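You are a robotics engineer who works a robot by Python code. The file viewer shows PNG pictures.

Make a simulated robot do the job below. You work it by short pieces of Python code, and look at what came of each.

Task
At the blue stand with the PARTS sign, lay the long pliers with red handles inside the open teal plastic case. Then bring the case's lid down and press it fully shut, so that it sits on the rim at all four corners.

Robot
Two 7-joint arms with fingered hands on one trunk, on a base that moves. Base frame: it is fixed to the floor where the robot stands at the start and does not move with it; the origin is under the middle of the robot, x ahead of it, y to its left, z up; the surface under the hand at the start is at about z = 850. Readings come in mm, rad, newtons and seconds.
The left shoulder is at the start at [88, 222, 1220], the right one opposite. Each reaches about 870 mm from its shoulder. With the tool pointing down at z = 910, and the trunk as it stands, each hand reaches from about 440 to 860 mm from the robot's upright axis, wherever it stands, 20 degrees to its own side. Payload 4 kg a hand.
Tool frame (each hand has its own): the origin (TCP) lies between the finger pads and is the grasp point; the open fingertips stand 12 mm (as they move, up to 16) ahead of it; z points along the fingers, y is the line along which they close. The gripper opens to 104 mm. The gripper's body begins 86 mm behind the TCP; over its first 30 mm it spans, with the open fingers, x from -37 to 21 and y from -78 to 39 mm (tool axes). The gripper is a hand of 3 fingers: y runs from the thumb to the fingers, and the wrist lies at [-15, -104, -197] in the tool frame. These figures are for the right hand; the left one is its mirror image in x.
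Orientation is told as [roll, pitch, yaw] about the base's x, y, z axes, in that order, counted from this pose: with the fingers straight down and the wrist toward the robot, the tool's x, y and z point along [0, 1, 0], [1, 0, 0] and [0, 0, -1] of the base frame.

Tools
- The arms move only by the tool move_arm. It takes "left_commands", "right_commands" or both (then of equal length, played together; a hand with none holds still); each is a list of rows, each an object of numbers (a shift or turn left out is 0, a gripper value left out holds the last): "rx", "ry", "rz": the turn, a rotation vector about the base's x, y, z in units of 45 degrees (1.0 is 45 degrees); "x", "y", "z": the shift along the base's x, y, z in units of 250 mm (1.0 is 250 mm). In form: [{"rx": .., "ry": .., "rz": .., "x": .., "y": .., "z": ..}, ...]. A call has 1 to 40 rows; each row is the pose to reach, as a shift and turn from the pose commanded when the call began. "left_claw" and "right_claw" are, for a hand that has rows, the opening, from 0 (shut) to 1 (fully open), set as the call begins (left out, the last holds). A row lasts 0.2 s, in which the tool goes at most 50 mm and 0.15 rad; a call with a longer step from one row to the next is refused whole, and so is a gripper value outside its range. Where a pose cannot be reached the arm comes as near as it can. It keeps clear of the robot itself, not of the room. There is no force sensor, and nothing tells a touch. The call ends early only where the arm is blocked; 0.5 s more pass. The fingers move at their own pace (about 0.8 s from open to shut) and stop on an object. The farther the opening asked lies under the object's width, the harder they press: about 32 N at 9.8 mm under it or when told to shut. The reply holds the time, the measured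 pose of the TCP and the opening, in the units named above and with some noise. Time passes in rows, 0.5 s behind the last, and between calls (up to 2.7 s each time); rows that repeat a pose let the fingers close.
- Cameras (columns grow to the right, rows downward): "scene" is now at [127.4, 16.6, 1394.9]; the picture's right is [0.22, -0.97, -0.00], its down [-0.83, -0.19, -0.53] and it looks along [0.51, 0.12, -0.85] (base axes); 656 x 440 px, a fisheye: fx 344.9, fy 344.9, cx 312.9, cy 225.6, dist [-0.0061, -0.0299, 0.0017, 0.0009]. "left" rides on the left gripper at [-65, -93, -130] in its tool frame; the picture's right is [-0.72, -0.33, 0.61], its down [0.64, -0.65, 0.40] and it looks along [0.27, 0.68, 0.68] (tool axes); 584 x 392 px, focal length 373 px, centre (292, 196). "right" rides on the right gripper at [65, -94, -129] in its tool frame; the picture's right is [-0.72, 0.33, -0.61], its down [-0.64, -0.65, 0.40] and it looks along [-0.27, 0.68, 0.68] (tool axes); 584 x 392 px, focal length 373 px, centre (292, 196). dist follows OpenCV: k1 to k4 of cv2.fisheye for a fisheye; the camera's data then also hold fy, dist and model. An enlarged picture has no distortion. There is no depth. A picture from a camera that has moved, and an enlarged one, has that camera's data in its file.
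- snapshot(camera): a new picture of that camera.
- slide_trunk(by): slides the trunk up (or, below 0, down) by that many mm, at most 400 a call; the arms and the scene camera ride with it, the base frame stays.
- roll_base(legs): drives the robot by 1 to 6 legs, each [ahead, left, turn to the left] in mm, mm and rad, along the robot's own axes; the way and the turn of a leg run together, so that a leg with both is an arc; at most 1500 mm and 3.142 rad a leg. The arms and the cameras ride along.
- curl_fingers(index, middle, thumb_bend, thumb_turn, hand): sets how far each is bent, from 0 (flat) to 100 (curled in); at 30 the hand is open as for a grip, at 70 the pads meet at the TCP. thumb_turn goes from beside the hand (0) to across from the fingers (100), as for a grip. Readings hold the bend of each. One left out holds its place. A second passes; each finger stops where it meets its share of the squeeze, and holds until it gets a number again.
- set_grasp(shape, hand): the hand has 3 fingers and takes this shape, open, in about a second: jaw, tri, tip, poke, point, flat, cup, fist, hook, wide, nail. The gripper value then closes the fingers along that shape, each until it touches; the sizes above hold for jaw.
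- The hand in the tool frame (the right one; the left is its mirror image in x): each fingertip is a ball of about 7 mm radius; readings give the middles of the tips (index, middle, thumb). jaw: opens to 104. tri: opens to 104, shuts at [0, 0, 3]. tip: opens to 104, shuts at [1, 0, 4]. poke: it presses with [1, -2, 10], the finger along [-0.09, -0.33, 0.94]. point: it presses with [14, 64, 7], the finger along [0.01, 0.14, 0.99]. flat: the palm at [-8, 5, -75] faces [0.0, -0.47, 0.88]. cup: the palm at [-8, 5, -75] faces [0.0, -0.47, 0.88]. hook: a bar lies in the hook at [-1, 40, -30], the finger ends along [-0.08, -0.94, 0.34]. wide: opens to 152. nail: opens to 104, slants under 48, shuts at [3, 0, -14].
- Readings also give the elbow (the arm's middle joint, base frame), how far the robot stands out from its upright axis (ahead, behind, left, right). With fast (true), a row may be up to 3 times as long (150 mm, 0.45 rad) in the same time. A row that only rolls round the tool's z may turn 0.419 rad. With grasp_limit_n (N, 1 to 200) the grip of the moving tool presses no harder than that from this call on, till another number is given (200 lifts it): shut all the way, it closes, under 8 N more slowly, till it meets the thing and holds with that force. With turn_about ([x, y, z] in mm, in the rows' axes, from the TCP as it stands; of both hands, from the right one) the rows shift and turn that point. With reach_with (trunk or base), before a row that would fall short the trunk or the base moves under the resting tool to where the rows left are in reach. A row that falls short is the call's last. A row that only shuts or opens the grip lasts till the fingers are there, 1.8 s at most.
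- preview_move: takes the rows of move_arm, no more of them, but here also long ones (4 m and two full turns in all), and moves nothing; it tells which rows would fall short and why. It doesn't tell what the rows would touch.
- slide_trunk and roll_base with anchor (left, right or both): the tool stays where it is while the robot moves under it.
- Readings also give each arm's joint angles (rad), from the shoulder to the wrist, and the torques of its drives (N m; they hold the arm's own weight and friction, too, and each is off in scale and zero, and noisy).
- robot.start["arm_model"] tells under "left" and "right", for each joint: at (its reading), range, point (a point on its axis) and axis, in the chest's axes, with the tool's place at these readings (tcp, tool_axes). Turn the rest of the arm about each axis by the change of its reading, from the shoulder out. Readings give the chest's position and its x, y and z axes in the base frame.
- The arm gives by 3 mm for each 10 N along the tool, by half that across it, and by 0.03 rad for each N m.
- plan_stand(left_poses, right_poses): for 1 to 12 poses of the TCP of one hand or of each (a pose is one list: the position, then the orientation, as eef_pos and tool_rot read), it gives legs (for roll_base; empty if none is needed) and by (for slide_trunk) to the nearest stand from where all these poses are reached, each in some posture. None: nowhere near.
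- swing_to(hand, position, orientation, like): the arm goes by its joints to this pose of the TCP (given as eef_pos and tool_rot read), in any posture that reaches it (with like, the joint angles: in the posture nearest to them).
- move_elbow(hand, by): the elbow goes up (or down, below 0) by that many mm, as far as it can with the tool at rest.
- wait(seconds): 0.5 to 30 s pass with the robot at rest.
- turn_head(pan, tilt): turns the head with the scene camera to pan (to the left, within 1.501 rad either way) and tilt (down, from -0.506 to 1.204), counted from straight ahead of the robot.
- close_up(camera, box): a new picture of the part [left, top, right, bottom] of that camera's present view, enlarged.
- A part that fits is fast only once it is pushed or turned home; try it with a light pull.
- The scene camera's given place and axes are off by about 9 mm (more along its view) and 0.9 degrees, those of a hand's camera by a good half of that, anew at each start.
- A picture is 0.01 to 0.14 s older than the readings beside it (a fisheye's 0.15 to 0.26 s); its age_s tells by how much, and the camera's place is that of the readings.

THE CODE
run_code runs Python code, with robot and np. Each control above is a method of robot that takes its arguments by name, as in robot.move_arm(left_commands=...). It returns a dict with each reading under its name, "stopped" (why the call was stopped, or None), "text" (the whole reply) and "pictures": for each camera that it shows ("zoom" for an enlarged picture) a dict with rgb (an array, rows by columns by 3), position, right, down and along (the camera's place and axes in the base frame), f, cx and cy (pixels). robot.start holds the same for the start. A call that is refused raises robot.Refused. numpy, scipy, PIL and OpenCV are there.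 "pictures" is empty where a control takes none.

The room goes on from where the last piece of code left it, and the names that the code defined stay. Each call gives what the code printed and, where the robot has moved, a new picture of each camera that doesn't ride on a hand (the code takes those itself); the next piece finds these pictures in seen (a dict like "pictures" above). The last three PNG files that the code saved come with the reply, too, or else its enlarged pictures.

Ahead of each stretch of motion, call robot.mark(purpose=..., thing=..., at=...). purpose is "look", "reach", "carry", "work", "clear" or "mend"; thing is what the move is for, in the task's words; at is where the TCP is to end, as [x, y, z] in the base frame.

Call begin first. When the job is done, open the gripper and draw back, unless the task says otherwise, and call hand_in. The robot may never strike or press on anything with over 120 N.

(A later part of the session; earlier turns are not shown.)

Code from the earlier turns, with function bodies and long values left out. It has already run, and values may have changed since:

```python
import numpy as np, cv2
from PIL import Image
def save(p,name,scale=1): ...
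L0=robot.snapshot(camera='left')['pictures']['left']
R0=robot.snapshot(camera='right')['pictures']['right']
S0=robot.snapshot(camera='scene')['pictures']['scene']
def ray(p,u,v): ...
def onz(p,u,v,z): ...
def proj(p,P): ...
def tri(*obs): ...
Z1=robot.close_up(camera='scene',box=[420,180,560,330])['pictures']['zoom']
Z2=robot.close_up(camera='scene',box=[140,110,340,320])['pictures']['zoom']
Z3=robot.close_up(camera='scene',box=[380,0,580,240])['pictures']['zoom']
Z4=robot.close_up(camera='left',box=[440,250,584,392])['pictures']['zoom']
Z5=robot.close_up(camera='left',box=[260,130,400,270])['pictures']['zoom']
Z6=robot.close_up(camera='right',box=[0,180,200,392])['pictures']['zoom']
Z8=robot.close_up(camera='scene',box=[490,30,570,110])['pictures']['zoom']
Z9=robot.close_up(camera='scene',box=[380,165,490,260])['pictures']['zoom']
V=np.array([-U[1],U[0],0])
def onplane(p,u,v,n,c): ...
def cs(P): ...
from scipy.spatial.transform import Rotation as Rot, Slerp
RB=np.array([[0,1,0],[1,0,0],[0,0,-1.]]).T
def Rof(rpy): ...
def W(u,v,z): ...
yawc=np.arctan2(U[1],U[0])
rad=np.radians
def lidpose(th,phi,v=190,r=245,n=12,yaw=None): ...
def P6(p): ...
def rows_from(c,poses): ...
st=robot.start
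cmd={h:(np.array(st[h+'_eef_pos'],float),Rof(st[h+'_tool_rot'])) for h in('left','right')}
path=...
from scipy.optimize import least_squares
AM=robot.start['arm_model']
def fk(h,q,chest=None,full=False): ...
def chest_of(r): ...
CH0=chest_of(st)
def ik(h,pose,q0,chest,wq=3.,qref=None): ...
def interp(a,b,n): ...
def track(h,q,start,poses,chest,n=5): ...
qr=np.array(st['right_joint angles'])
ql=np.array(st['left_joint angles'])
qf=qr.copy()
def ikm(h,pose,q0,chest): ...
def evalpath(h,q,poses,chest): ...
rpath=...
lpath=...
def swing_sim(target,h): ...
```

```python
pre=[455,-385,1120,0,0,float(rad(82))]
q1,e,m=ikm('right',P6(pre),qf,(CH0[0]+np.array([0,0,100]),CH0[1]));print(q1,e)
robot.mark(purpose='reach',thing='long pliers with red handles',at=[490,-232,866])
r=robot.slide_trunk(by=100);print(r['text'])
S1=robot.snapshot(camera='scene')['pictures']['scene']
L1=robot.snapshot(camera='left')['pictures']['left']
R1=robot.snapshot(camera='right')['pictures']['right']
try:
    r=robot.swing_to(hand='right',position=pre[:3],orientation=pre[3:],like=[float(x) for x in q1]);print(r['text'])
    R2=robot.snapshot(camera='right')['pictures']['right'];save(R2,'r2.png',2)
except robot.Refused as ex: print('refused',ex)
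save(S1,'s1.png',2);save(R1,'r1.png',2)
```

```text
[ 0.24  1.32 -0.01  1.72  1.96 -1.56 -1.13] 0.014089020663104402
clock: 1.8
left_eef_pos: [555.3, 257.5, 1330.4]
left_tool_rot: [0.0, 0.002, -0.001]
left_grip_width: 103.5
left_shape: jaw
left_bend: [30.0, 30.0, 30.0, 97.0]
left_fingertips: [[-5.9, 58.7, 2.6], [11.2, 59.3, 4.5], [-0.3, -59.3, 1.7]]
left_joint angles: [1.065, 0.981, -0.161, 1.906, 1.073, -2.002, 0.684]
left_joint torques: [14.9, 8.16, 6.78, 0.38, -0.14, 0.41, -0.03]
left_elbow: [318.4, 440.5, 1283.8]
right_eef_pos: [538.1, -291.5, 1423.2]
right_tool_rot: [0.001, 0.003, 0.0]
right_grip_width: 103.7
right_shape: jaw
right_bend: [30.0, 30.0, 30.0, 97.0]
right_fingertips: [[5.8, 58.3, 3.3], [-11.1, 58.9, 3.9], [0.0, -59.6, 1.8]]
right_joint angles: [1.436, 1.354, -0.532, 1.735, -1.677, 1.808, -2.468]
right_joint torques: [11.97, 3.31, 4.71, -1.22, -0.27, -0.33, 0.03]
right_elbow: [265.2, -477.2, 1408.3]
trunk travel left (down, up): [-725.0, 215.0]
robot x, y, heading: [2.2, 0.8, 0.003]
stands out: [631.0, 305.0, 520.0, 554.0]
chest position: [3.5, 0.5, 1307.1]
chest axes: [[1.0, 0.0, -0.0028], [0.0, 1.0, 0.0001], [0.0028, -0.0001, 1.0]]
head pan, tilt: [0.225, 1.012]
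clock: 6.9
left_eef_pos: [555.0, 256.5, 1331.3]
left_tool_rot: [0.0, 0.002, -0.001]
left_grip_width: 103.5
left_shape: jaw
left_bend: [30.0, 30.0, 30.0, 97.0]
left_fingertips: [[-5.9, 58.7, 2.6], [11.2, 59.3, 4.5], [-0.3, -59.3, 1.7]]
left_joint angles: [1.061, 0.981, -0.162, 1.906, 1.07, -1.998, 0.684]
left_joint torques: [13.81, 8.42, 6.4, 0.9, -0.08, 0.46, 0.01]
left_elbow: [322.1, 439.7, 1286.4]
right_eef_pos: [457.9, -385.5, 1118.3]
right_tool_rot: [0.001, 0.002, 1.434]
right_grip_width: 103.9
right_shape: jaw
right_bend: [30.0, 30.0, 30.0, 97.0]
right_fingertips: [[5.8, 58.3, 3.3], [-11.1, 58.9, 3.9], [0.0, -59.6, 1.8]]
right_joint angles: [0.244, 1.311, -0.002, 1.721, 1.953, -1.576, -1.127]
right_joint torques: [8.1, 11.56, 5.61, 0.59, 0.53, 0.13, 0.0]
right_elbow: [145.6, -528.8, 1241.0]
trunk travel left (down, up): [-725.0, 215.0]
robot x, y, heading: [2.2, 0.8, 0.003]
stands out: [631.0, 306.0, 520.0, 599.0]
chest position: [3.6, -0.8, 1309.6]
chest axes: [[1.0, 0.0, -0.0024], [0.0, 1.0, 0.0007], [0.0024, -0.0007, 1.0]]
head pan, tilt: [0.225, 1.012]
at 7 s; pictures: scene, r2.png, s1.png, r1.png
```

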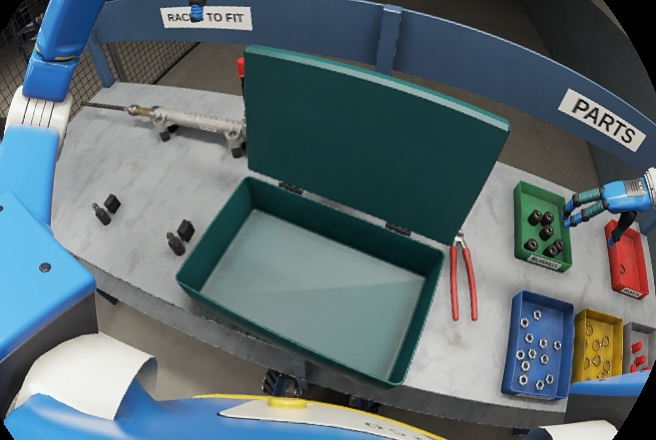

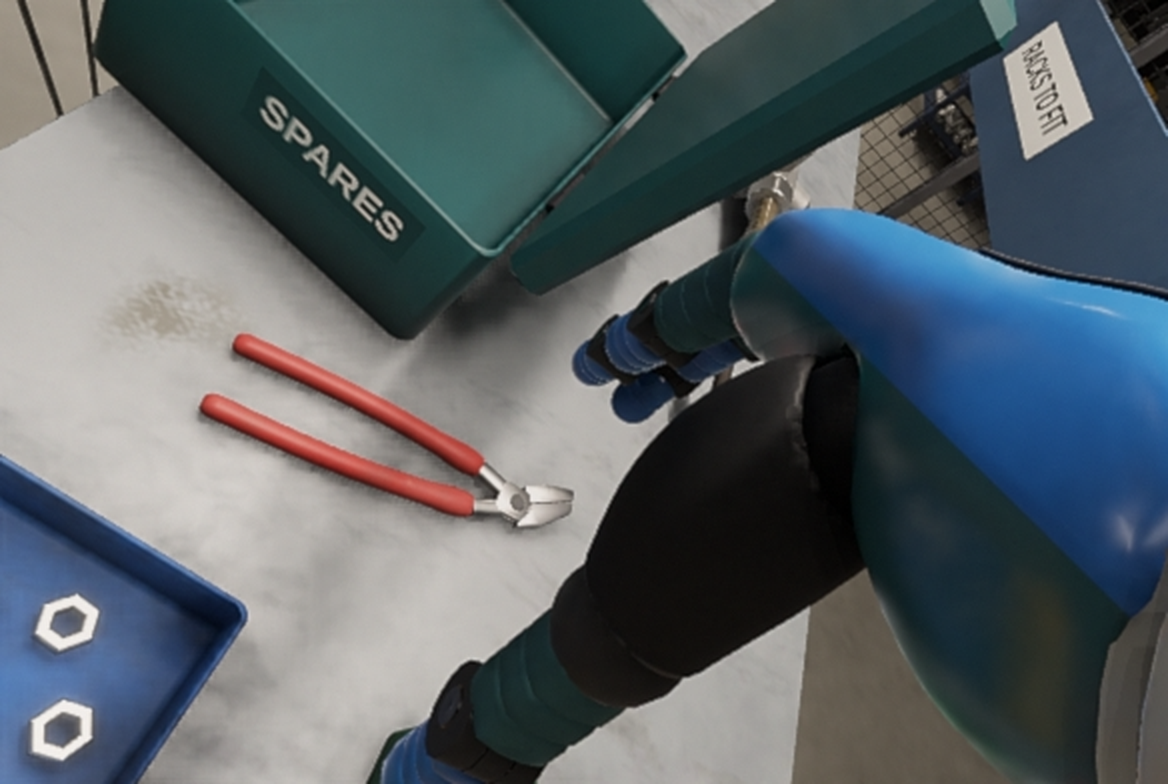

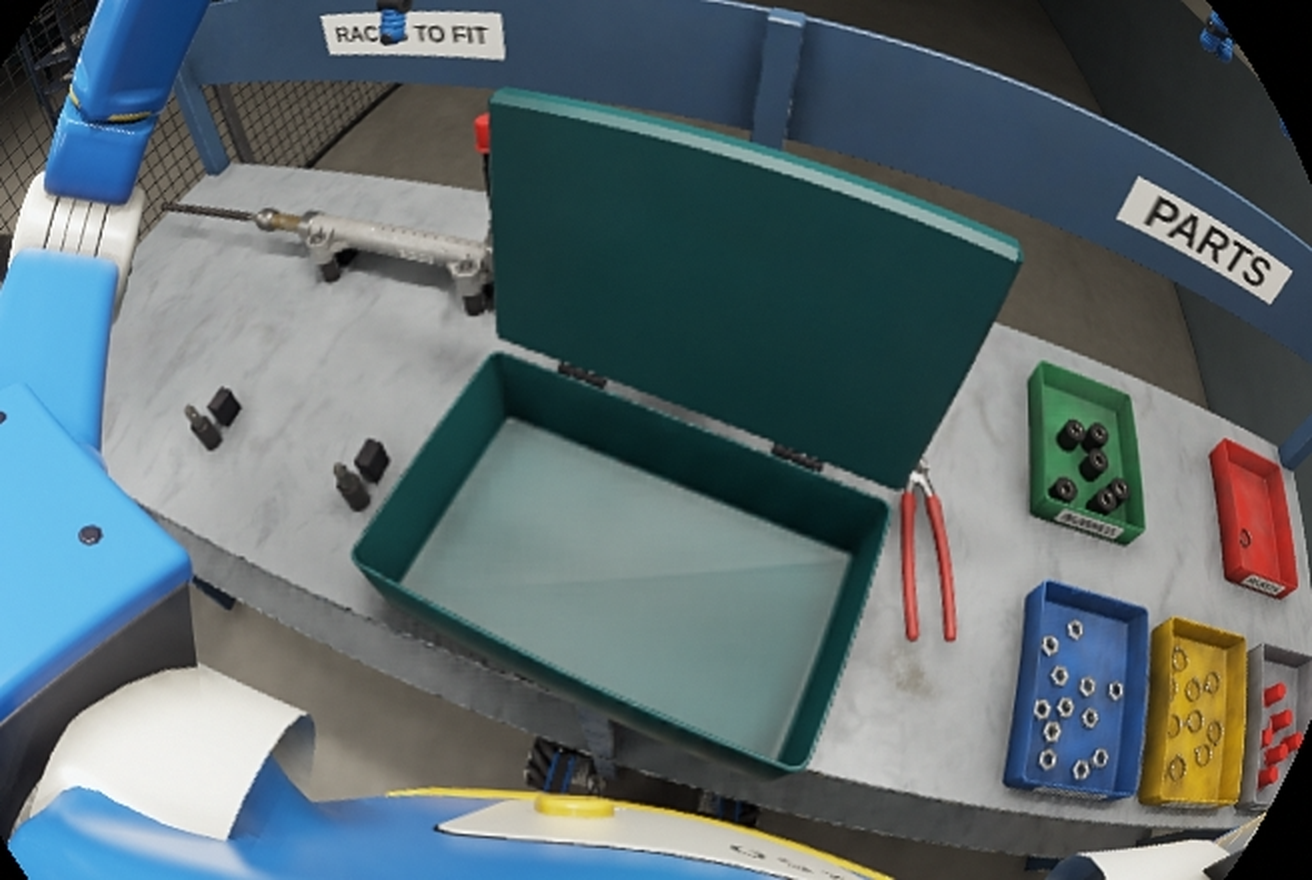

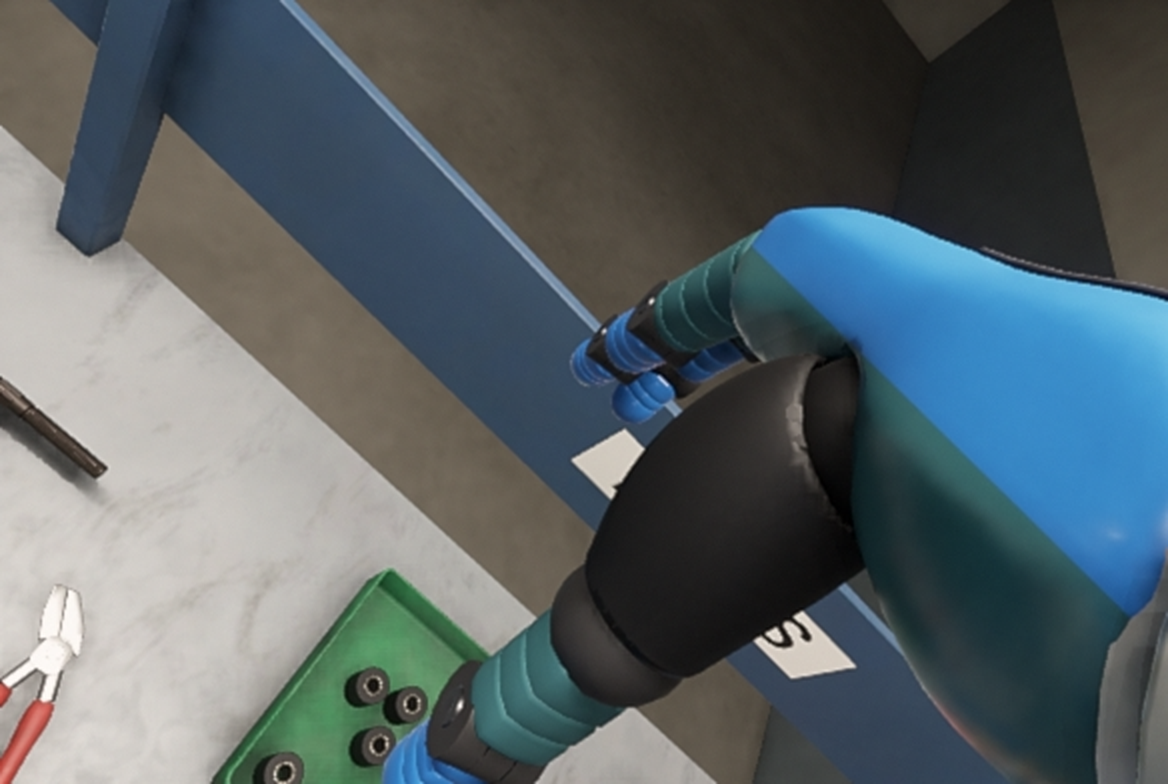

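```python
rd2=r
A1=robot.close_up(camera='right',box=[90,120,300,300])['pictures']['zoom']
A2=robot.close_up(camera='scene',box=[410,215,520,335])['pictures']['zoom']
A3=robot.close_up(camera='scene',box=[555,150,656,260])['pictures']['zoom']
save(A1,'z1.png',2);save(A2,'z2.png',1.5);save(A3,'z3.png',1.5)
print(A1['rgb'].shape,A2['rgb'].shape,A3['rgb'].shape)
```

```text
(392, 584, 3) (656, 656, 3) (656, 656, 3)
at 7 s; pictures: z1.png, z2.png, z3.png
```

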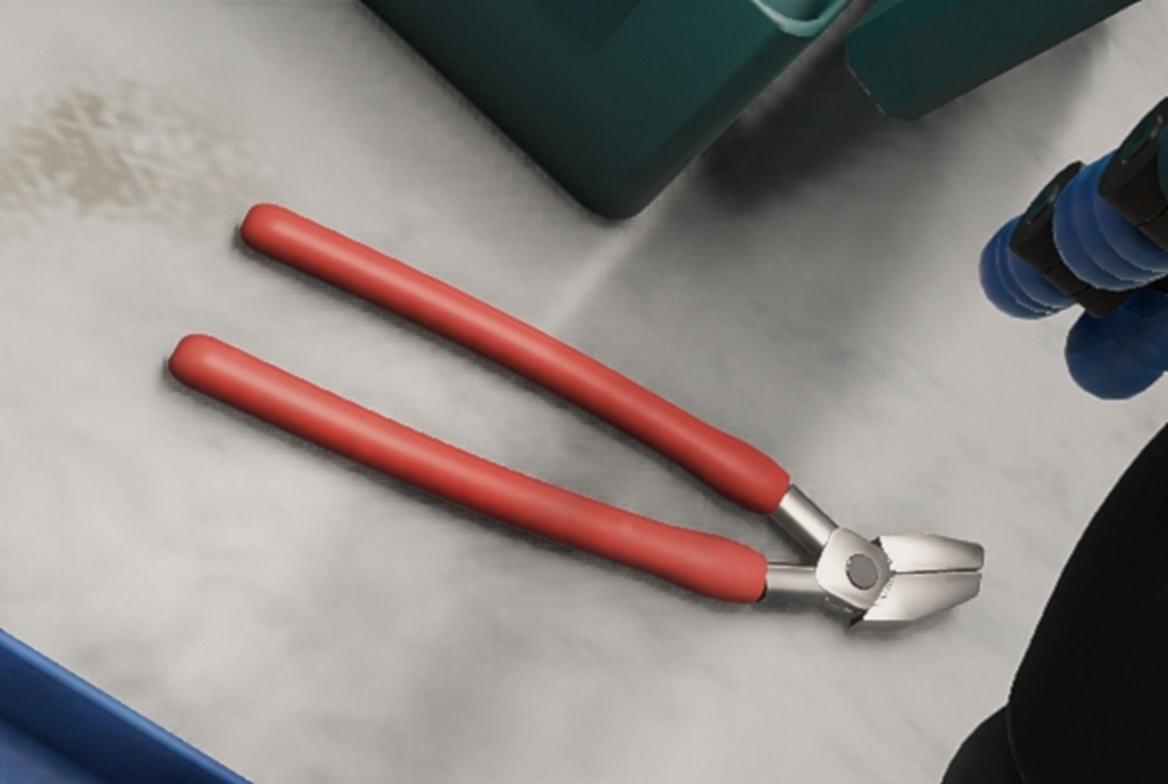

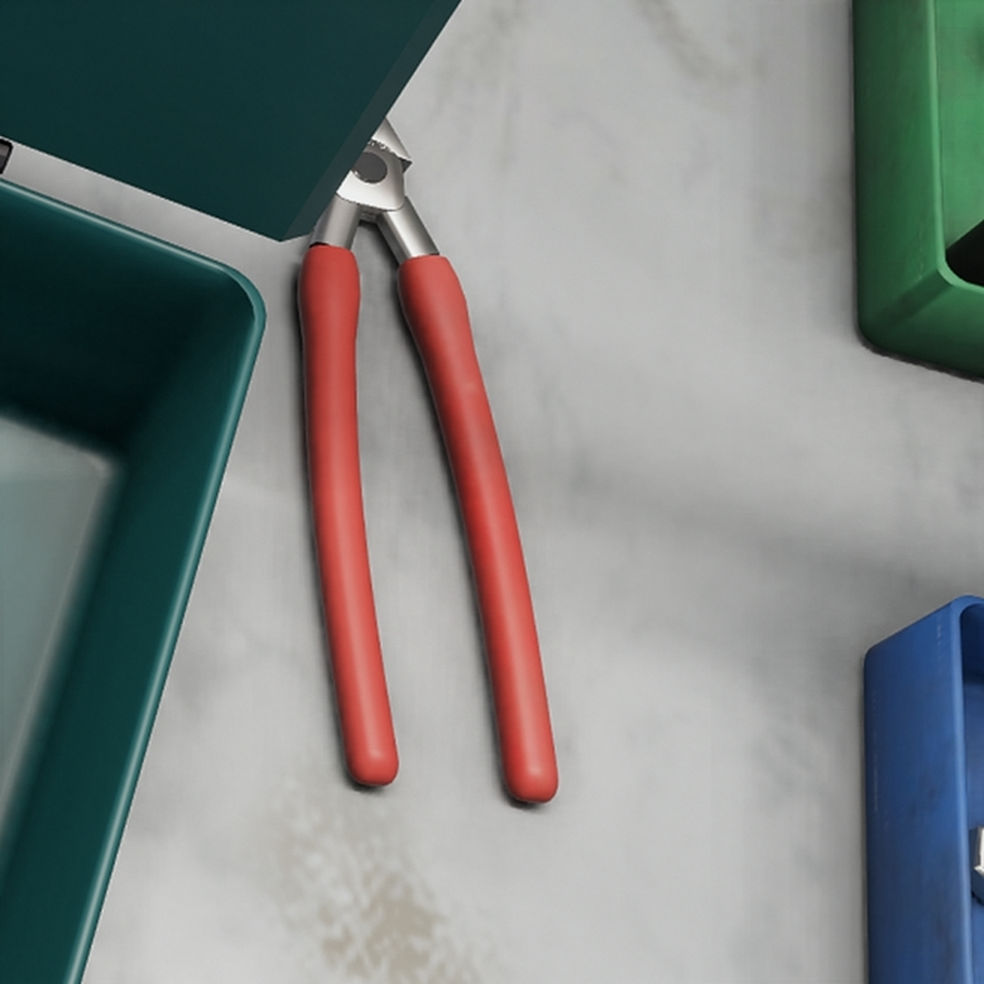

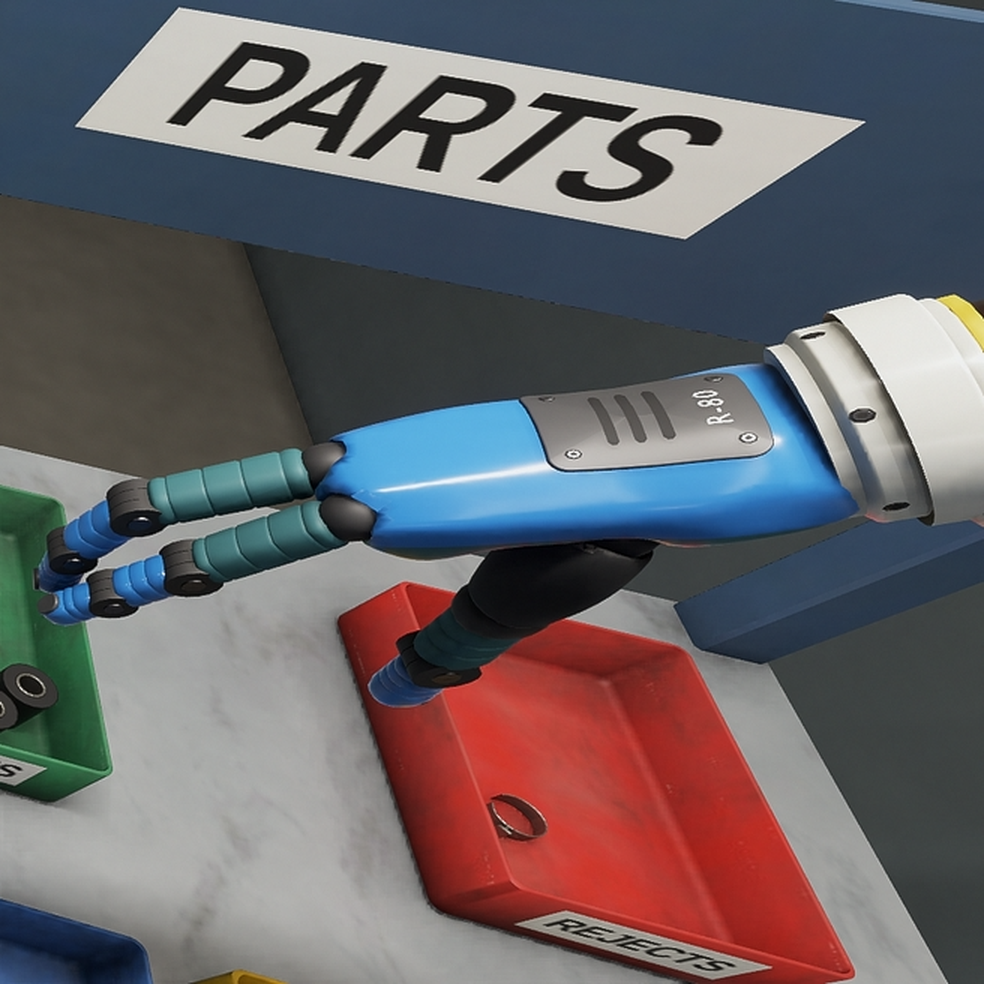

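```python
def adj(p,x):
    B=np.array([p['right'],p['down'],p['along']],float).T
    q=dict(p);q['position']=np.array(p['position'])+B@x[:3]
    B2=B@Rot.from_rotvec(x[3:]).as_matrix()
    q['right'],q['down'],q['along']=B2.T
    return q
def tipsW(r,h):
    T=Rof(r[h+'_tool_rot']).as_matrix()@RB
    return np.array(r[h+'_eef_pos'])+np.array(r[h+'_fingertips'])@T.T
OBS={
'piv':[('r',A1,861/2,571/2),('s',A2,370/1.5,167/1.5),('s',Z1,207,153),('r',Z6,68,246),('r',R1,26,328.5)],
'tipL':[('r',A1,133,114),('s',A2,373/1.5,762/1.5),('s',Z1,220,464)],
'tipR':[('r',A1,97,180),('s',A2,531/1.5,778/1.5),('s',Z1,308,472)],
'stL':[('r',A1,389,248.5),('s',A2,331/1.5,258/1.5),('r',Z6,14,283)],
'stR':[('r',A1,379,290),('s',A2,424/1.5,268/1.5),('r',Z6,57,301)],
'nose':[('r',A1,490.5,285),('r',Z6,82,180),('r',R1,33,294)],
'lidBL':[('s',Z2,360,102),('l',Z4,297,272)],
'lidTLc':[('l',Z5,247,212),('s',S1,246,52)],
'lidTRc':[('s',Z8,291,396),('s',S1,506.5,130),('r',R2,496,20)],
'P_TL':[('s',A3,179/1.5,8/1.5),('r',R1,313,215),('s',Z3,561,217)],
'P_BL':[('s',A3,50,84),('r',R1,285.5,230),('s',Z3,491,297)],
'P_BR':[('s',A3,686/1.5,239/1.5),('r',R1,395.5,339)],
'P_TR':[('s',A3,866/1.5,122/1.5),('r',R1,428.5,333.5)],
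'K_TL':[('s',S1,160.5,7),('r',R2,529,11)],
'K_TR':[('s',S1,251,7),('r',R2,546,59.5)],
'K_BR':[('s',S1,252.5,29.5),('r',R2,513,79.5)],
'K_BL':[('s',S1,164.5,27.5),('r',R2,501.5,31)],
'green':[('r',Z6,405,168),('s',Z3,332,492),('s',S1,521,181.5),('r',R1,193.5,285)],
'blue':[('r',R2,122.5,305),('s',Z1,549,373),('s',S1,522.5,291)],
'rimBR':[('r',A1,403,17),('s',A2,250/1.5,283/1.5),('s',Z9,476,382)],
}
tw=tipsW(rd2,'right');tl=tipsW(st,'left')
KNOWN=[('s',A3,55/1.5,606/1.5,tw[0]),('s',A3,50/1.5,577/1.5,tw[1]),('s',A3,393/1.5,687/1.5,tw[2]),
       ('r',R2,297,181,tw[0]),('r',R2,318.5,200,tw[1]),('l',L0,279,185,tl[0]),('l',L0,258,204,tl[1])]
def BA(OBS,KNOWN,verbose=True):
    names=list(OBS);X0=np.array([tri(*[(o[1],o[2],o[3]) for o in OBS[n]])[0] for n in names])
    ci={'s':0,'r':1,'l':2}
    sig=np.array([[5,5,8,.01,.01,.01],[3,3,4,.006,.006,.006],[3,3,4,.006,.006,.006]])
    def res1(C,c,p,u,v,P,s=1.):
        o,d=ray(adj(p,C[ci[c]]),u,v);w=P-o;L=np.linalg.norm(w)
        return np.cross(d,w)/np.hypot(s,L*0.002)
    def f(x):
        C=x[:18].reshape(3,6)*sig;X=x[18:].reshape(-1,3);out=[x[:18]]
        for n,P in zip(names,X):
            for o in OBS[n]: out.append(res1(C,*o,P))
        for k in KNOWN: out.append(res1(C,*k,s=1.5))
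        return np.concatenate(out)
    s=least_squares(f,np.r_[np.zeros(18),X0.ravel()],loss='soft_l1')
    C=s.x[:18].reshape(3,6)*sig;X=dict(zip(names,s.x[18:].reshape(-1,3)))
    cov=np.linalg.inv(s.jac.T@s.jac);sd=np.sqrt(np.diag(cov))[18:].reshape(-1,3)
    if verbose:
        print(C[:,:3],np.degrees(C[:,3:]))
        for n,d in zip(names,sd): print(n,X[n].round(1),'sd',d.round(1),'res',[round(float(np.linalg.norm(res1(C,*o,X[n]))),1) for o in OBS[n]])
        print([round(float(np.linalg.norm(res1(C,*k,s=1.5))),1) for k in KNOWN])
    return {k:C[i] for k,i in ci.items()},X
CAL,X=BA(OBS,KNOWN)
```

```text
[[-2.39 -0.45  4.93]
 [ 7.95  0.95 -7.3 ]
 [-1.97 -1.87 -0.11]] [[ 0.28  0.23 -0.8 ]
 [ 0.15  0.13 -0.03]
 [ 0.1  -0.07 -0.06]]
piv [ 565.6 -221.3  866.5] sd [1.7 1.3 2.5] res [0.2, 0.3, 0.2, 1.2, 1.6]
tipL [ 373.8 -224.4  859.2] sd [1.4 1.7 2.4] res [0.3, 0.3, 0.1]
tipR [ 379.2 -267.3  859.8] sd [1.3 1.6 2.4] res [0.1, 0.2, 0.3]
stL [ 533.6 -211.3  861. ] sd [1.6 1.5 2.9] res [0.2, 0.4, 0.1]
stR [ 536.9 -239.9  861.7] sd [1.5 1.4 3. ] res [0.3, 0.6, 0.2]
nose [ 607.1 -195.7  864.3] sd [2.1 2.  4. ] res [0.4, 1.1, 0.5]
lidBL [551.1 248.9 967. ] sd [4.2 2.7 6.9] res [0.1, 0.1]
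lidTLc [ 599.9  242.4 1211.1] sd [8.1 3.4 8.1] res [0.3, 0.5]
lidTRc [ 522.1 -172.4 1213.9] sd [2. 2. 2.] res [1.3, 2.9, 0.6]
P_TL [ 836.1 -431.1 1171.4] sd [4.9 3.  4. ] res [0.3, 0.4, 0.2]
P_BL [ 833.9 -429.5 1102.8] sd [4.6 2.9 4.3] res [0.4, 0.2, 0.2]
P_BR [ 802.9 -721.8 1106.3] sd [7.6 9.1 7.4] res [0.1, 0.1]
P_TR [ 804.9 -724.8 1174.2] sd [8.2 9.9 6.8] res [0.2, 0.1]
K_TL [ 945.2  662.9 1167.6] sd [9.5 9.  4.7] res [0.1, 0.1]
K_TR [ 911.9  361.1 1166.8] sd [7.  4.8 3.7] res [0.2, 0.2]
K_BR [ 913.6  363.8 1098.1] sd [6.9 4.9 3.9] res [0.3, 0.3]
K_BL [ 949.3  669.1 1092.3] sd [9.4 9.1 4.9] res [0.1, 0.1]
green [ 756.7 -395.8  897.5] sd [3.6 2.3 5. ] res [0.7, 0.8, 0.6, 0.6]
blue [ 440.9 -365.3  899.1] sd [1.3 1.3 2.7] res [0.1, 0.6, 0.8]
rimBR [ 454.1 -153.2  965. ] sd [1.6 1.6 2. ] res [0.2, 0.3, 0.5]
[0.3, 0.3, 0.3, 1.2, 0.5, 0.6, 0.3]
at 7 s; pictures: none, as the robot has not moved
```

```python
print([proj(R2,t)*2 for t in tw],[proj(adj(R2,CAL['r']),t)*2 for t in tw])
print([proj(L0,t)*2 for t in tl])
print([proj(A3,t)*1.5 for t in tw])
C2,X2=BA(OBS,KNOWN[:3])
F1=robot.close_up(camera='right',box=[270,140,380,220])['pictures']['zoom']
def overlay(p,pts,name,scale=2,rr=None):
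    im=cv2.resize(np.ascontiguousarray(p['rgb']).astype(np.uint8),None,fx=scale,fy=scale,interpolation=cv2.INTER_CUBIC)
    for P in pts:
        uv=proj(p,P)*scale;R_=3 if rr is None else int(rr*p['f']*scale/((np.array(P)-p['position'])@p['along']))
        cv2.circle(im,(int(uv[0]),int(uv[1])),R_,(255,255,0),1)
    Image.fromarray(im).save(name)
overlay(F1,tw,'z1.png',2,7);overlay(A3,tw,'z2.png',1.5,7)
```

```text
[array([630.55, 364.31]), array([671.08, 402.1 ]), array([466.12, 809.14])] [array([599.95, 363.96]), array([639.81, 400.58]), array([426.9 , 784.32])]
[array([546.71, 361.89]), array([508.41, 401.97]), array([719.37, 807.34])]
[array([ 46.38, 586.86]), array([ 40.02, 555.66]), array([380.33, 661.85])]
[[-0.68 -0.29  7.44]
 [ 4.6   1.01 -5.39]
 [ 0.85 -2.8   0.04]] [[ 0.21  0.26 -0.79]
 [ 0.01  0.32 -0.17]
 [ 0.11  0.04 -0.02]]
piv [ 565.1 -222.5  865.6] sd [1.8 1.6 2.8] res [0.3, 0.3, 0.2, 1.3, 1.6]
tipL [ 374.2 -225.8  858. ] sd [1.8 1.9 2.7] res [0.2, 0.4, 0.1]
tipR [ 379.4 -268.5  858.8] sd [1.7 1.8 2.7] res [0.1, 0.2, 0.3]
stL [ 533.3 -212.6  860. ] sd [1.7 1.8 3.2] res [0.1, 0.4, 0.2]
stR [ 536.5 -241.   860.8] sd [1.6 1.7 3.3] res [0.2, 0.5, 0.2]
nose [ 606.4 -197.2  863.5] sd [2.2 2.2 4.3] res [0.4, 1.0, 0.4]
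lidBL [550.2 245.8 966.3] sd [5.9 4.1 8.1] res [0.0, 0.0]
lidTLc [ 599.6  239.6 1209.3] sd [12.5  5.2 10. ] res [0.2, 0.3]
lidTRc [ 520.7 -173.  1211.6] sd [2.4 2.3 2.6] res [1.6, 2.1, 0.2]
P_TL [ 835.  -431.3 1169.6] sd [5.  3.4 4.1] res [0.2, 0.2, 0.2]
P_BL [ 832.9 -430.  1101.1] sd [4.7 3.2 4.4] res [0.4, 0.1, 0.3]
P_BR [ 803.2 -723.4 1104.1] sd [7.8 9.5 7.5] res [0.1, 0.1]
P_TR [ 805.4 -726.5 1171.9] sd [ 8.4 10.4  6.9] res [0.2, 0.2]
K_TL [ 942.4  657.5 1166. ] sd [10.  10.8  4.8] res [0.0, 0.0]
K_TR [ 909.2  357.3 1165.3] sd [7.4 6.3 3.9] res [0.1, 0.2]
K_BR [ 911.2  360.1 1096.9] sd [7.4 6.4 4. ] res [0.2, 0.2]
K_BL [ 947.   664.1 1091. ] sd [ 9.9 10.9  5.1] res [0.2, 0.2]
green [ 755.8 -396.7  896.3] sd [3.6 2.6 5. ] res [0.6, 0.8, 0.5, 0.6]
blue [ 440.5 -366.   898.4] sd [1.5 1.4 2.8] res [0.1, 0.7, 0.7]
rimBR [ 454.  -154.7  963.5] sd [2.  1.9 2.5] res [0.6, 0.1, 0.8]
[0.2, 0.7, 0.2]
at 7 s; pictures: z1.png, z2.png
```

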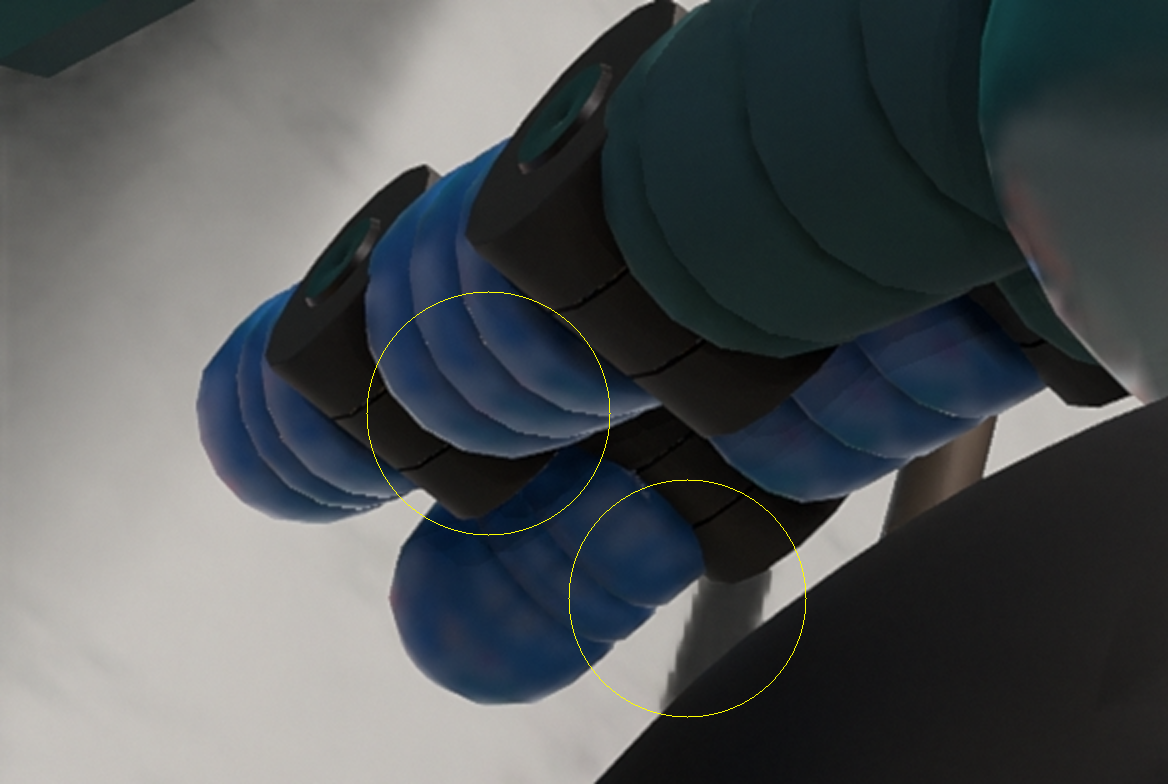

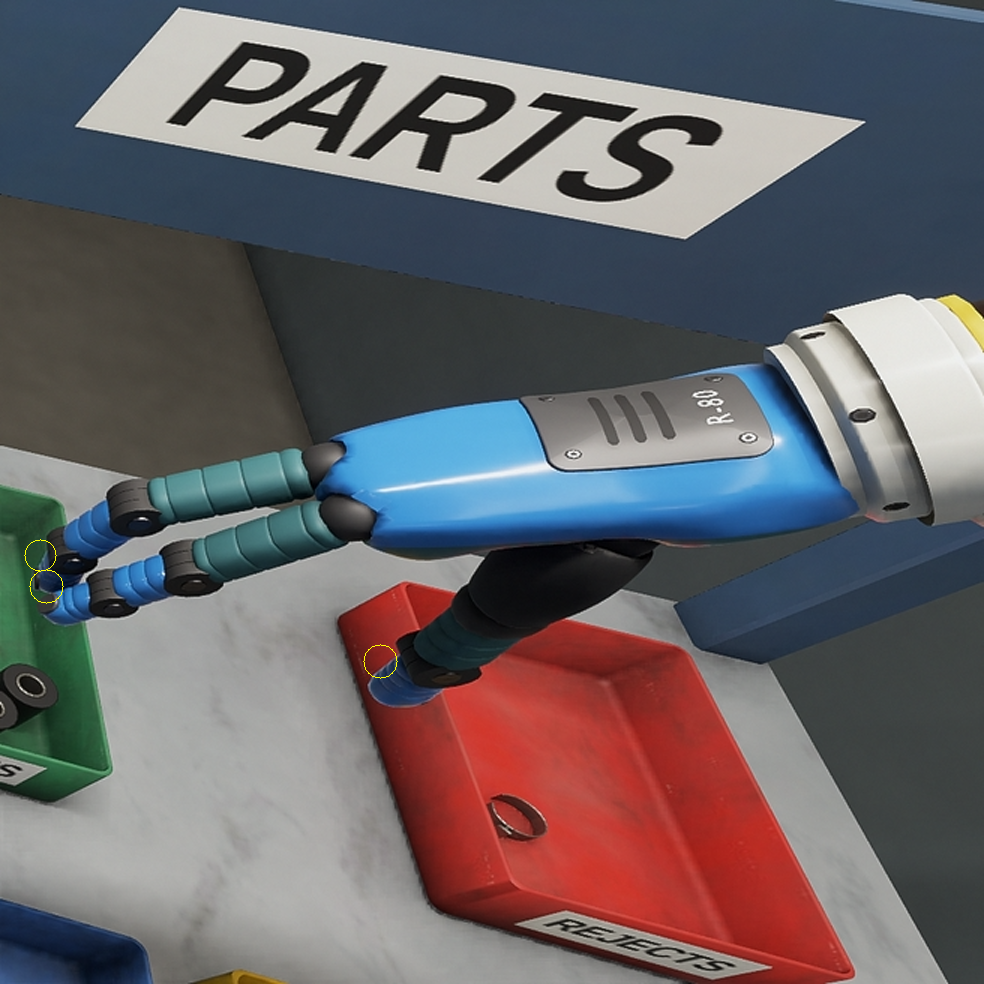

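```python
np.set_printoptions(precision=1,suppress=True)
def redmask(p):
    im=np.asarray(p['rgb']).astype(float);return (im[...,0]>1.5*im[...,1])&(im[...,0]>70)&(im[...,0]>1.5*im[...,2])
def handles(p,z=859.5,xs=range(380,540,20),yr=(-290,-190)):
    m=redmask(p)
    for x in xs:
        ys=np.arange(yr[0],yr[1],0.25);v=[]
        for y in ys:
            uv=np.round(proj(p,[x,y,z])).astype(int)
            v.append(0<=uv[1]<m.shape[0] and 0<=uv[0]<m.shape[1] and m[uv[1],uv[0]])
        d=np.diff(np.r_[0,np.array(v,int),0]);a=ys[np.where(d==1)[0]];b=ys[np.where(d==-1)[0]-1]
        print(x,[(round((i+j)/2,1),j-i) for i,j in zip(a.tolist(),b.tolist())])
handles(adj(A1,CAL['r']));handles(adj(A2,CAL['s']))
R2c=adj(R2,CAL['r']);S1c=adj(S1,CAL['s']);S0c=adj(S0,CAL['s'])
for n,P in dict(rimBR=X['rimBR'],lidTR=X['lidTRc'],lidBL=X['lidBL'],lidTL=X['lidTLc']).items(): print(n,cs(P))
print('case bottom BR',cs(onz(adj(A1,CAL['r']),310,110,852)))
for z in (960,965): print([cs(onz(S1c,u/2,v/2,z)) for u,v in [(497,352),(891,506),(803,773),(351,555)]])
print('lid side',[onplane(R2c,u/2,v/2,V,-68) for u,v in [(512,258),(540,293),(1000,55),(1015,25)]])
```

```text
380 [(-266.1, 13.25), (-222.5, 14.0)]
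400 [(-267.5, 7.0), (-259.6, 4.75), (-219.4, 14.25)]
420 [(-261.9, 14.25), (-216.5, 15.0)]
440 [(-258.9, 13.75), (-213.8, 14.5)]
460 [(-255.6, 14.75), (-212.0, 15.0)]
480 [(-251.5, 15.0), (-210.4, 14.25)]
500 [(-247.2, 15.5), (-209.6, 15.75)]
520 [(-241.9, 18.75), (-208.6, 18.25)]
380 [(-267.1, 14.75), (-223.2, 14.5)]
400 [(-265.5, 15.0), (-220.2, 14.5)]
420 [(-263.4, 14.75), (-217.6, 14.75)]
440 [(-260.8, 15.0), (-215.2, 14.5)]
460 [(-257.6, 15.75), (-213.6, 14.25)]
480 [(-254.4, 14.75), (-212.8, 14.0)]
500 [(-250.0, 15.0), (-212.4, 14.25)]
520 [(-245.8, 16.5), (-237.0, 0.0), (-211.9, 17.75)]
rimBR [475.4 -60.2 965. ]
lidTR [ 545.9  -65.6 1213.9]
lidBL [490.9 353.1 967. ]
lidTL [ 540.   356.4 1211.1]
case bottom BR [475.3 -56.9 852. ]
[array([479.5, 348.3, 960. ]), array([477.2, -63.9, 960. ]), array([222.4, -63.9, 960. ]), array([227.6, 352.4, 960. ])]
[array([476.1, 345.4, 965. ]), array([473.8, -62.9, 965. ]), array([221.4, -62.9, 965. ]), array([226.6, 349.5, 965. ])]
lid side [array([ 460.6, -162.4,  980.8]), array([ 484.9, -167.3,  977.1]), array([ 527.7, -176. , 1214. ]), array([ 522.1, -174.9, 1222.7])]
at 7 s; pictures: none, as the robot has not moved
```

```python
from scipy.interpolate import PchipInterpolator
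def smooth(start,wps,step=36,astep=0.11,nmin=3):
    P=np.array([start[0]]+[w[0] for w in wps]);Rs=[start[1]]+[w[1] for w in wps]
    rv=np.array([(R*start[1].inv()).as_rotvec() for R in Rs])
    seg=[max(np.linalg.norm(P[i+1]-P[i])/step,(Rs[i+1]*Rs[i].inv()).magnitude()/astep,1e-3) for i in range(len(wps))]
    s=np.r_[0,np.cumsum(seg)];f=PchipInterpolator(s,np.c_[P,rv])
    n=max(nmin,int(np.ceil(s[-1]))+2)
    w=np.ones(n);w[0]=.45;w[-1]=.3
    if n>4: w[1]=.85;w[-2]=.65
    t=np.cumsum(w)/w.sum()*s[-1]
    return [(x[:3],Rot.from_rotvec(x[3:])*start[1]) for x in f(t)]
def meas(r,h): return (np.array(r[h+'_eef_pos'],float),Rof(r[h+'_tool_rot']))
def brief(r,hs=('right',)):
    print('t',r['clock'],'stopped',r['stopped'])
    for h in hs:
        print(h,r[h+'_eef_pos'],r[h+'_tool_rot'],'w',r[h+'_grip_width'],'tips',r[h+'_fingertips'],'q',r[h+'_joint angles'],'tau',r[h+'_joint torques'])
    extra=[k for k in r if k not in robot.start and k!='pictures']
    for k in extra: print(k,r[k])
def go(h,poses,claw=None,**kw):
    a={h+'_commands':rows_from(cmd[h],poses)}
    if claw is not None: a[h+'_claw']=claw
    r=robot.move_arm(**a,**kw);cmd[h]=poses[-1];brief(r,(h,));return r
def prev(h,poses):
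    print(robot.preview_move(**{h+'_commands':rows_from(cmd[h],poses)})['text'])
cmd['right']=meas(rd2,'right')
ps=smooth(cmd['right'],[P6([478,-305,975,0,0,rad(93)]),P6([486,-262,922,0,0,rad(95)]),P6([490,-232,898,0,0,rad(95)])])
for p in ps: print(p[0],np.degrees(p[1].as_euler('xyz')))
t=robot.preview_move(right_commands=rows_from(cmd['right'],ps))['text'];print(t)
if 'short' not in t.split('\n')[0] or 'no row' in t or 'all' in t.split('\n')[0].replace('fall',''):
    r=go('right',ps,claw=0.74);rd3=r
    R3=robot.snapshot(camera='right')['pictures']['right'];save(R3,'r3.png',2)
    B2=robot.close_up(camera='scene',box=[410,195,530,335])['pictures']['zoom'];save(B2,'z2.png',1.5)
```

```text
[ 459.8 -379.6 1104.5] [ 0.   0.1 83.5]
[ 463.2 -367.5 1079. ] [ 0.   0.1 85.8]
[ 467.3 -352.  1049.9] [ 0.   0.  88.2]
[ 471.3 -335.4 1021.6] [ 0.   0.  90.3]
[ 475.2 -317.8  994. ] [ 0.  0. 92.]
[ 479.2 -299.5  967.1] [-0.  -0.  93.4]
[ 483.1 -279.4  940.8] [-0.  -0.  94.6]
[ 486.8 -256.8  917.2] [ 0.  0. 95.]
[ 489.  -240.2  903.8] [ 0.  0. 95.]
[ 490. -232.  898.] [ 0.  0. 95.]
every row is in reach
right fingertips at the last pose, as now bent (base frame): [[476.0, -174.0, 897.0], [493.0, -172.0, 896.0], [492.0, -290.0, 898.0]]
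t 10.0 stopped None
right [486.1, -231.6, 899.5] [0.0, 0.0, 1.657] w 79.3 tips [[6.6, 45.9, 3.7], [-10.7, 45.0, 4.1], [0.1, -46.8, 3.0]] q [0.379, 0.841, -0.468, 1.583, 1.532, -1.37, -1.297] tau [10.64, 7.46, 4.88, 3.61, 0.54, 0.11, 0.14]
right joints allow a turn about the tool's z of [3.316, -2.269]
at 10 s; pictures: scene, r3.png, z2.png
```

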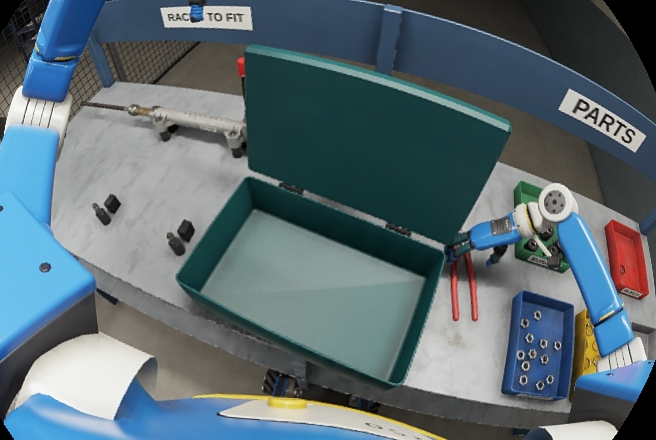

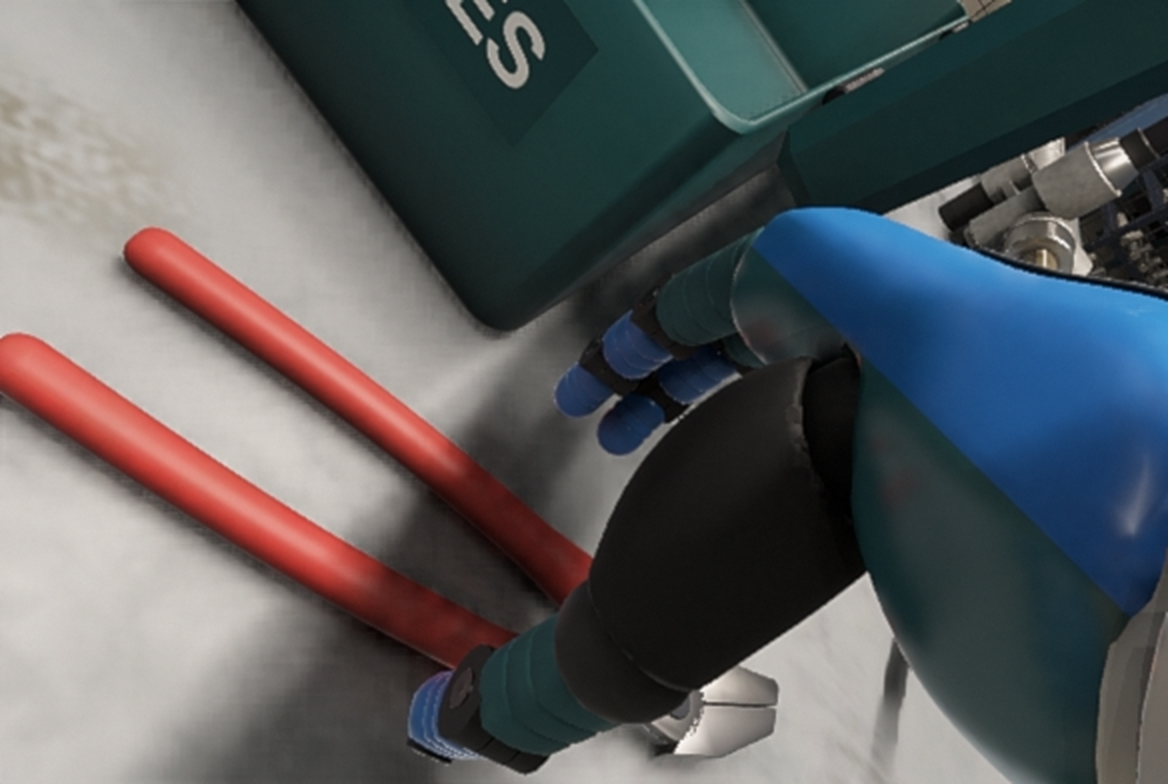

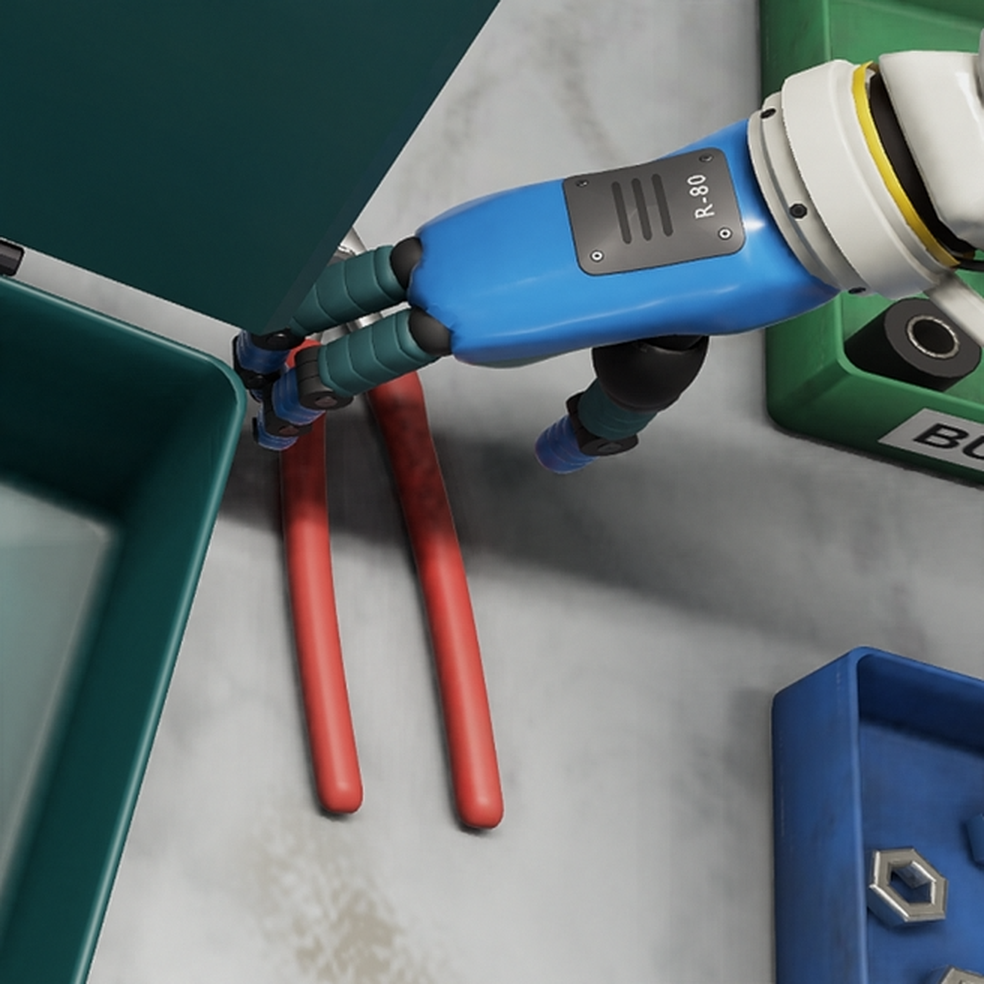

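```python
cmd['right']=(np.array([487.1,-231.5,899.7]),Rof([0,0,rad(95)]))
tw3=tipsW(rd3,'right')
OBS['tipL']+= [('r',R3,152/2,254/2),('s',B2,340/1.5,792/1.5)]
OBS['tipR']+= [('r',R3,20/2,365/2),('s',B2,480/1.5,806/1.5)]
OBS['nose']+= [('r',R3,776/2,705/2)]
OBS['rimBR']+= [('r',R3,740/2,128/2),('s',B2,234/1.5,370/1.5)]
KN2=KNOWN+[('r',R3,579/2,392/2,tw3[0]),('r',R3,622/2,430/2,tw3[1]),('s',B2,556/1.5,452/1.5,tw3[2]),('s',B2,272/1.5,432/1.5,tw3[0])]
CAL,X=BA(OBS,KN2)
handles(adj(R3,CAL['r']),z=X['tipL'][2],xs=range(440,520,10))
handles(adj(B2,CAL['s']),z=X['tipL'][2],xs=range(440,520,20))
print('case bottom',onz(adj(R3,CAL['r']),252,166,851),onz(adj(A1,CAL['r']),310,110,851),tri((adj(R3,CAL['r']),252,166),(adj(A1,CAL['r']),310,110)))
```

```text
[[ -3.8  -1.3   1.7]
 [  6.3   1.  -10.4]
 [ -2.   -1.8  -0.3]] [[ 0.3  0.1 -0.6]
 [ 0.2  0.4  0.1]
 [ 0.  -0.1  0.1]]
piv [ 566.1 -220.2  865.4] sd [1.5 1.1 2.3] res [0.3, 0.3, 0.2, 1.0, 1.6]
tipL [ 373.1 -222.9  858. ] sd [1.  1.2 1.7] res [0.2, 0.1, 0.2, 0.2, 0.1]
tipR [ 378.7 -265.8  858.4] sd [1.  1.2 1.9] res [0.9, 0.2, 0.4, 0.8, 0.2]
stL [ 533.9 -210.   859.5] sd [1.4 1.3 2.7] res [0.1, 0.2, 0.1]
stR [ 537.2 -238.7  860. ] sd [1.4 1.3 2.7] res [0.2, 0.4, 0.1]
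nose [ 607.3 -194.3  863.9] sd [1.9 1.6 2.8] res [0.4, 1.2, 0.2, 0.8]
lidBL [549.1 249.3 972.8] sd [4.  2.6 5.9] res [0.3, 0.2]
lidTLc [ 592.1  240.  1219.5] sd [6.8 3.  6.5] res [0.3, 0.4]
lidTRc [ 521.8 -172.  1215.8] sd [1.9 2.1 1.7] res [1.4, 3.3, 0.7]
P_TL [ 836.4 -431.8 1171.9] sd [4.8 2.9 3.8] res [0.2, 0.1, 0.1]
P_BL [ 834.6 -430.2 1102.9] sd [4.5 2.8 4.1] res [0.2, 0.1, 0.3]
P_BR [ 806.2 -728.  1102.7] sd [7.6 8.9 7.3] res [0.1, 0.1]
P_TR [ 808.3 -731.5 1171.2] sd [8.2 9.7 6.8] res [0.3, 0.2]
K_TL [ 947.7  664.8 1173. ] sd [9.  8.8 3.7] res [0.0, 0.0]
K_TR [ 914.1  362.6 1170.8] sd [6.6 4.6 3. ] res [0.0, 0.0]
K_BR [ 916.   365.7 1101.8] sd [6.5 4.7 3.2] res [0.1, 0.1]
K_BL [ 952.   671.6 1097.4] sd [8.9 8.9 4.1] res [0.2, 0.2]
green [ 757.9 -396.2  896. ] sd [3.5 2.3 4.8] res [0.7, 0.7, 0.6, 0.6]
blue [ 440.3 -365.3  897.2] sd [1.3 1.3 2.6] res [0.3, 0.9, 0.9]
rimBR [ 453.5 -151.7  965.3] sd [1.1 1.3 1.4] res [0.5, 0.4, 0.9, 0.3, 0.2]
[0.1, 0.5, 0.5, 1.7, 0.9, 0.6, 0.2, 0.7, 0.8, 0.1, 0.3]
440 [(-257.5, 15.0), (-211.6, 14.75)]
450 [(-255.9, 14.75), (-210.5, 15.5)]
460 [(-254.0, 14.5), (-209.5, 15.0)]
470 [(-251.5, 13.5), (-207.4, 13.25)]
480 [(-250.9, 9.75), (-206.8, 12.0)]
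490 [(-248.2, 10.0), (-207.2, 5.5), (-203.8, 0.5)]
500 [(-247.1, 13.75), (-205.4, 9.75)]
510 [(-204.0, 11.5)]
440 [(-259.4, 15.25), (-213.9, 14.75)]
460 [(-257.0, 14.5), (-212.6, 14.25)]
480 [(-256.1, 8.75), (-213.1, 4.25)]
500 [(-252.2, 6.0)]
case bottom [ 454.8 -145.6  851. ] [ 454.1 -148.2  851. ] (array([ 453.2, -155. ,  859.8]), [0.6361276203104134, 0.6361276203101605])
at 10 s; pictures: none, as the robot has not moved
```

```python
G=P6([490,-229,862,0,0,rad(95)])
ps=[(np.array([489,-230,886.]),G[1]),(np.array([490,-229,872.]),G[1]),(np.array([490,-229,865.]),G[1]),G]
r=go('right',ps)
r=go('right',[G],claw=0.0);rd4=r
R4=robot.snapshot(camera='right')['pictures']['right'];save(R4,'r4.png',2)
B3=robot.close_up(camera='scene',box=[410,195,530,335])['pictures']['zoom'];save(B3,'z2.png',1.5)
```

```text
t 11.3 stopped None
right [489.6, -228.5, 862.3] [0.0, 0.0, 1.657] w 79.3 tips [[6.6, 45.9, 3.7], [-10.7, 45.0, 4.1], [0.1, -46.8, 3.0]] q [0.377, 0.785, -0.501, 1.484, 1.503, -1.328, -1.372] tau [9.69, 7.17, 4.41, 3.56, 0.31, 0.15, 0.1]
right joints allow a turn about the tool's z of [3.316, -2.269]
t 13.5 stopped None
right [489.6, -228.6, 862.1] [0.0, 0.002, 1.657] w 47.8 tips [[6.2, 32.0, 3.9], [-10.9, 31.0, 2.1], [-0.3, -30.3, 2.9]] q [0.377, 0.785, -0.503, 1.485, 1.499, -1.328, -1.368] tau [11.1, 6.79, 4.28, 3.36, 0.37, 0.11, 0.15]
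right joints allow a turn about the tool's z of [3.316, -2.269]
at 13 s; pictures: scene, r4.png, z2.png
```

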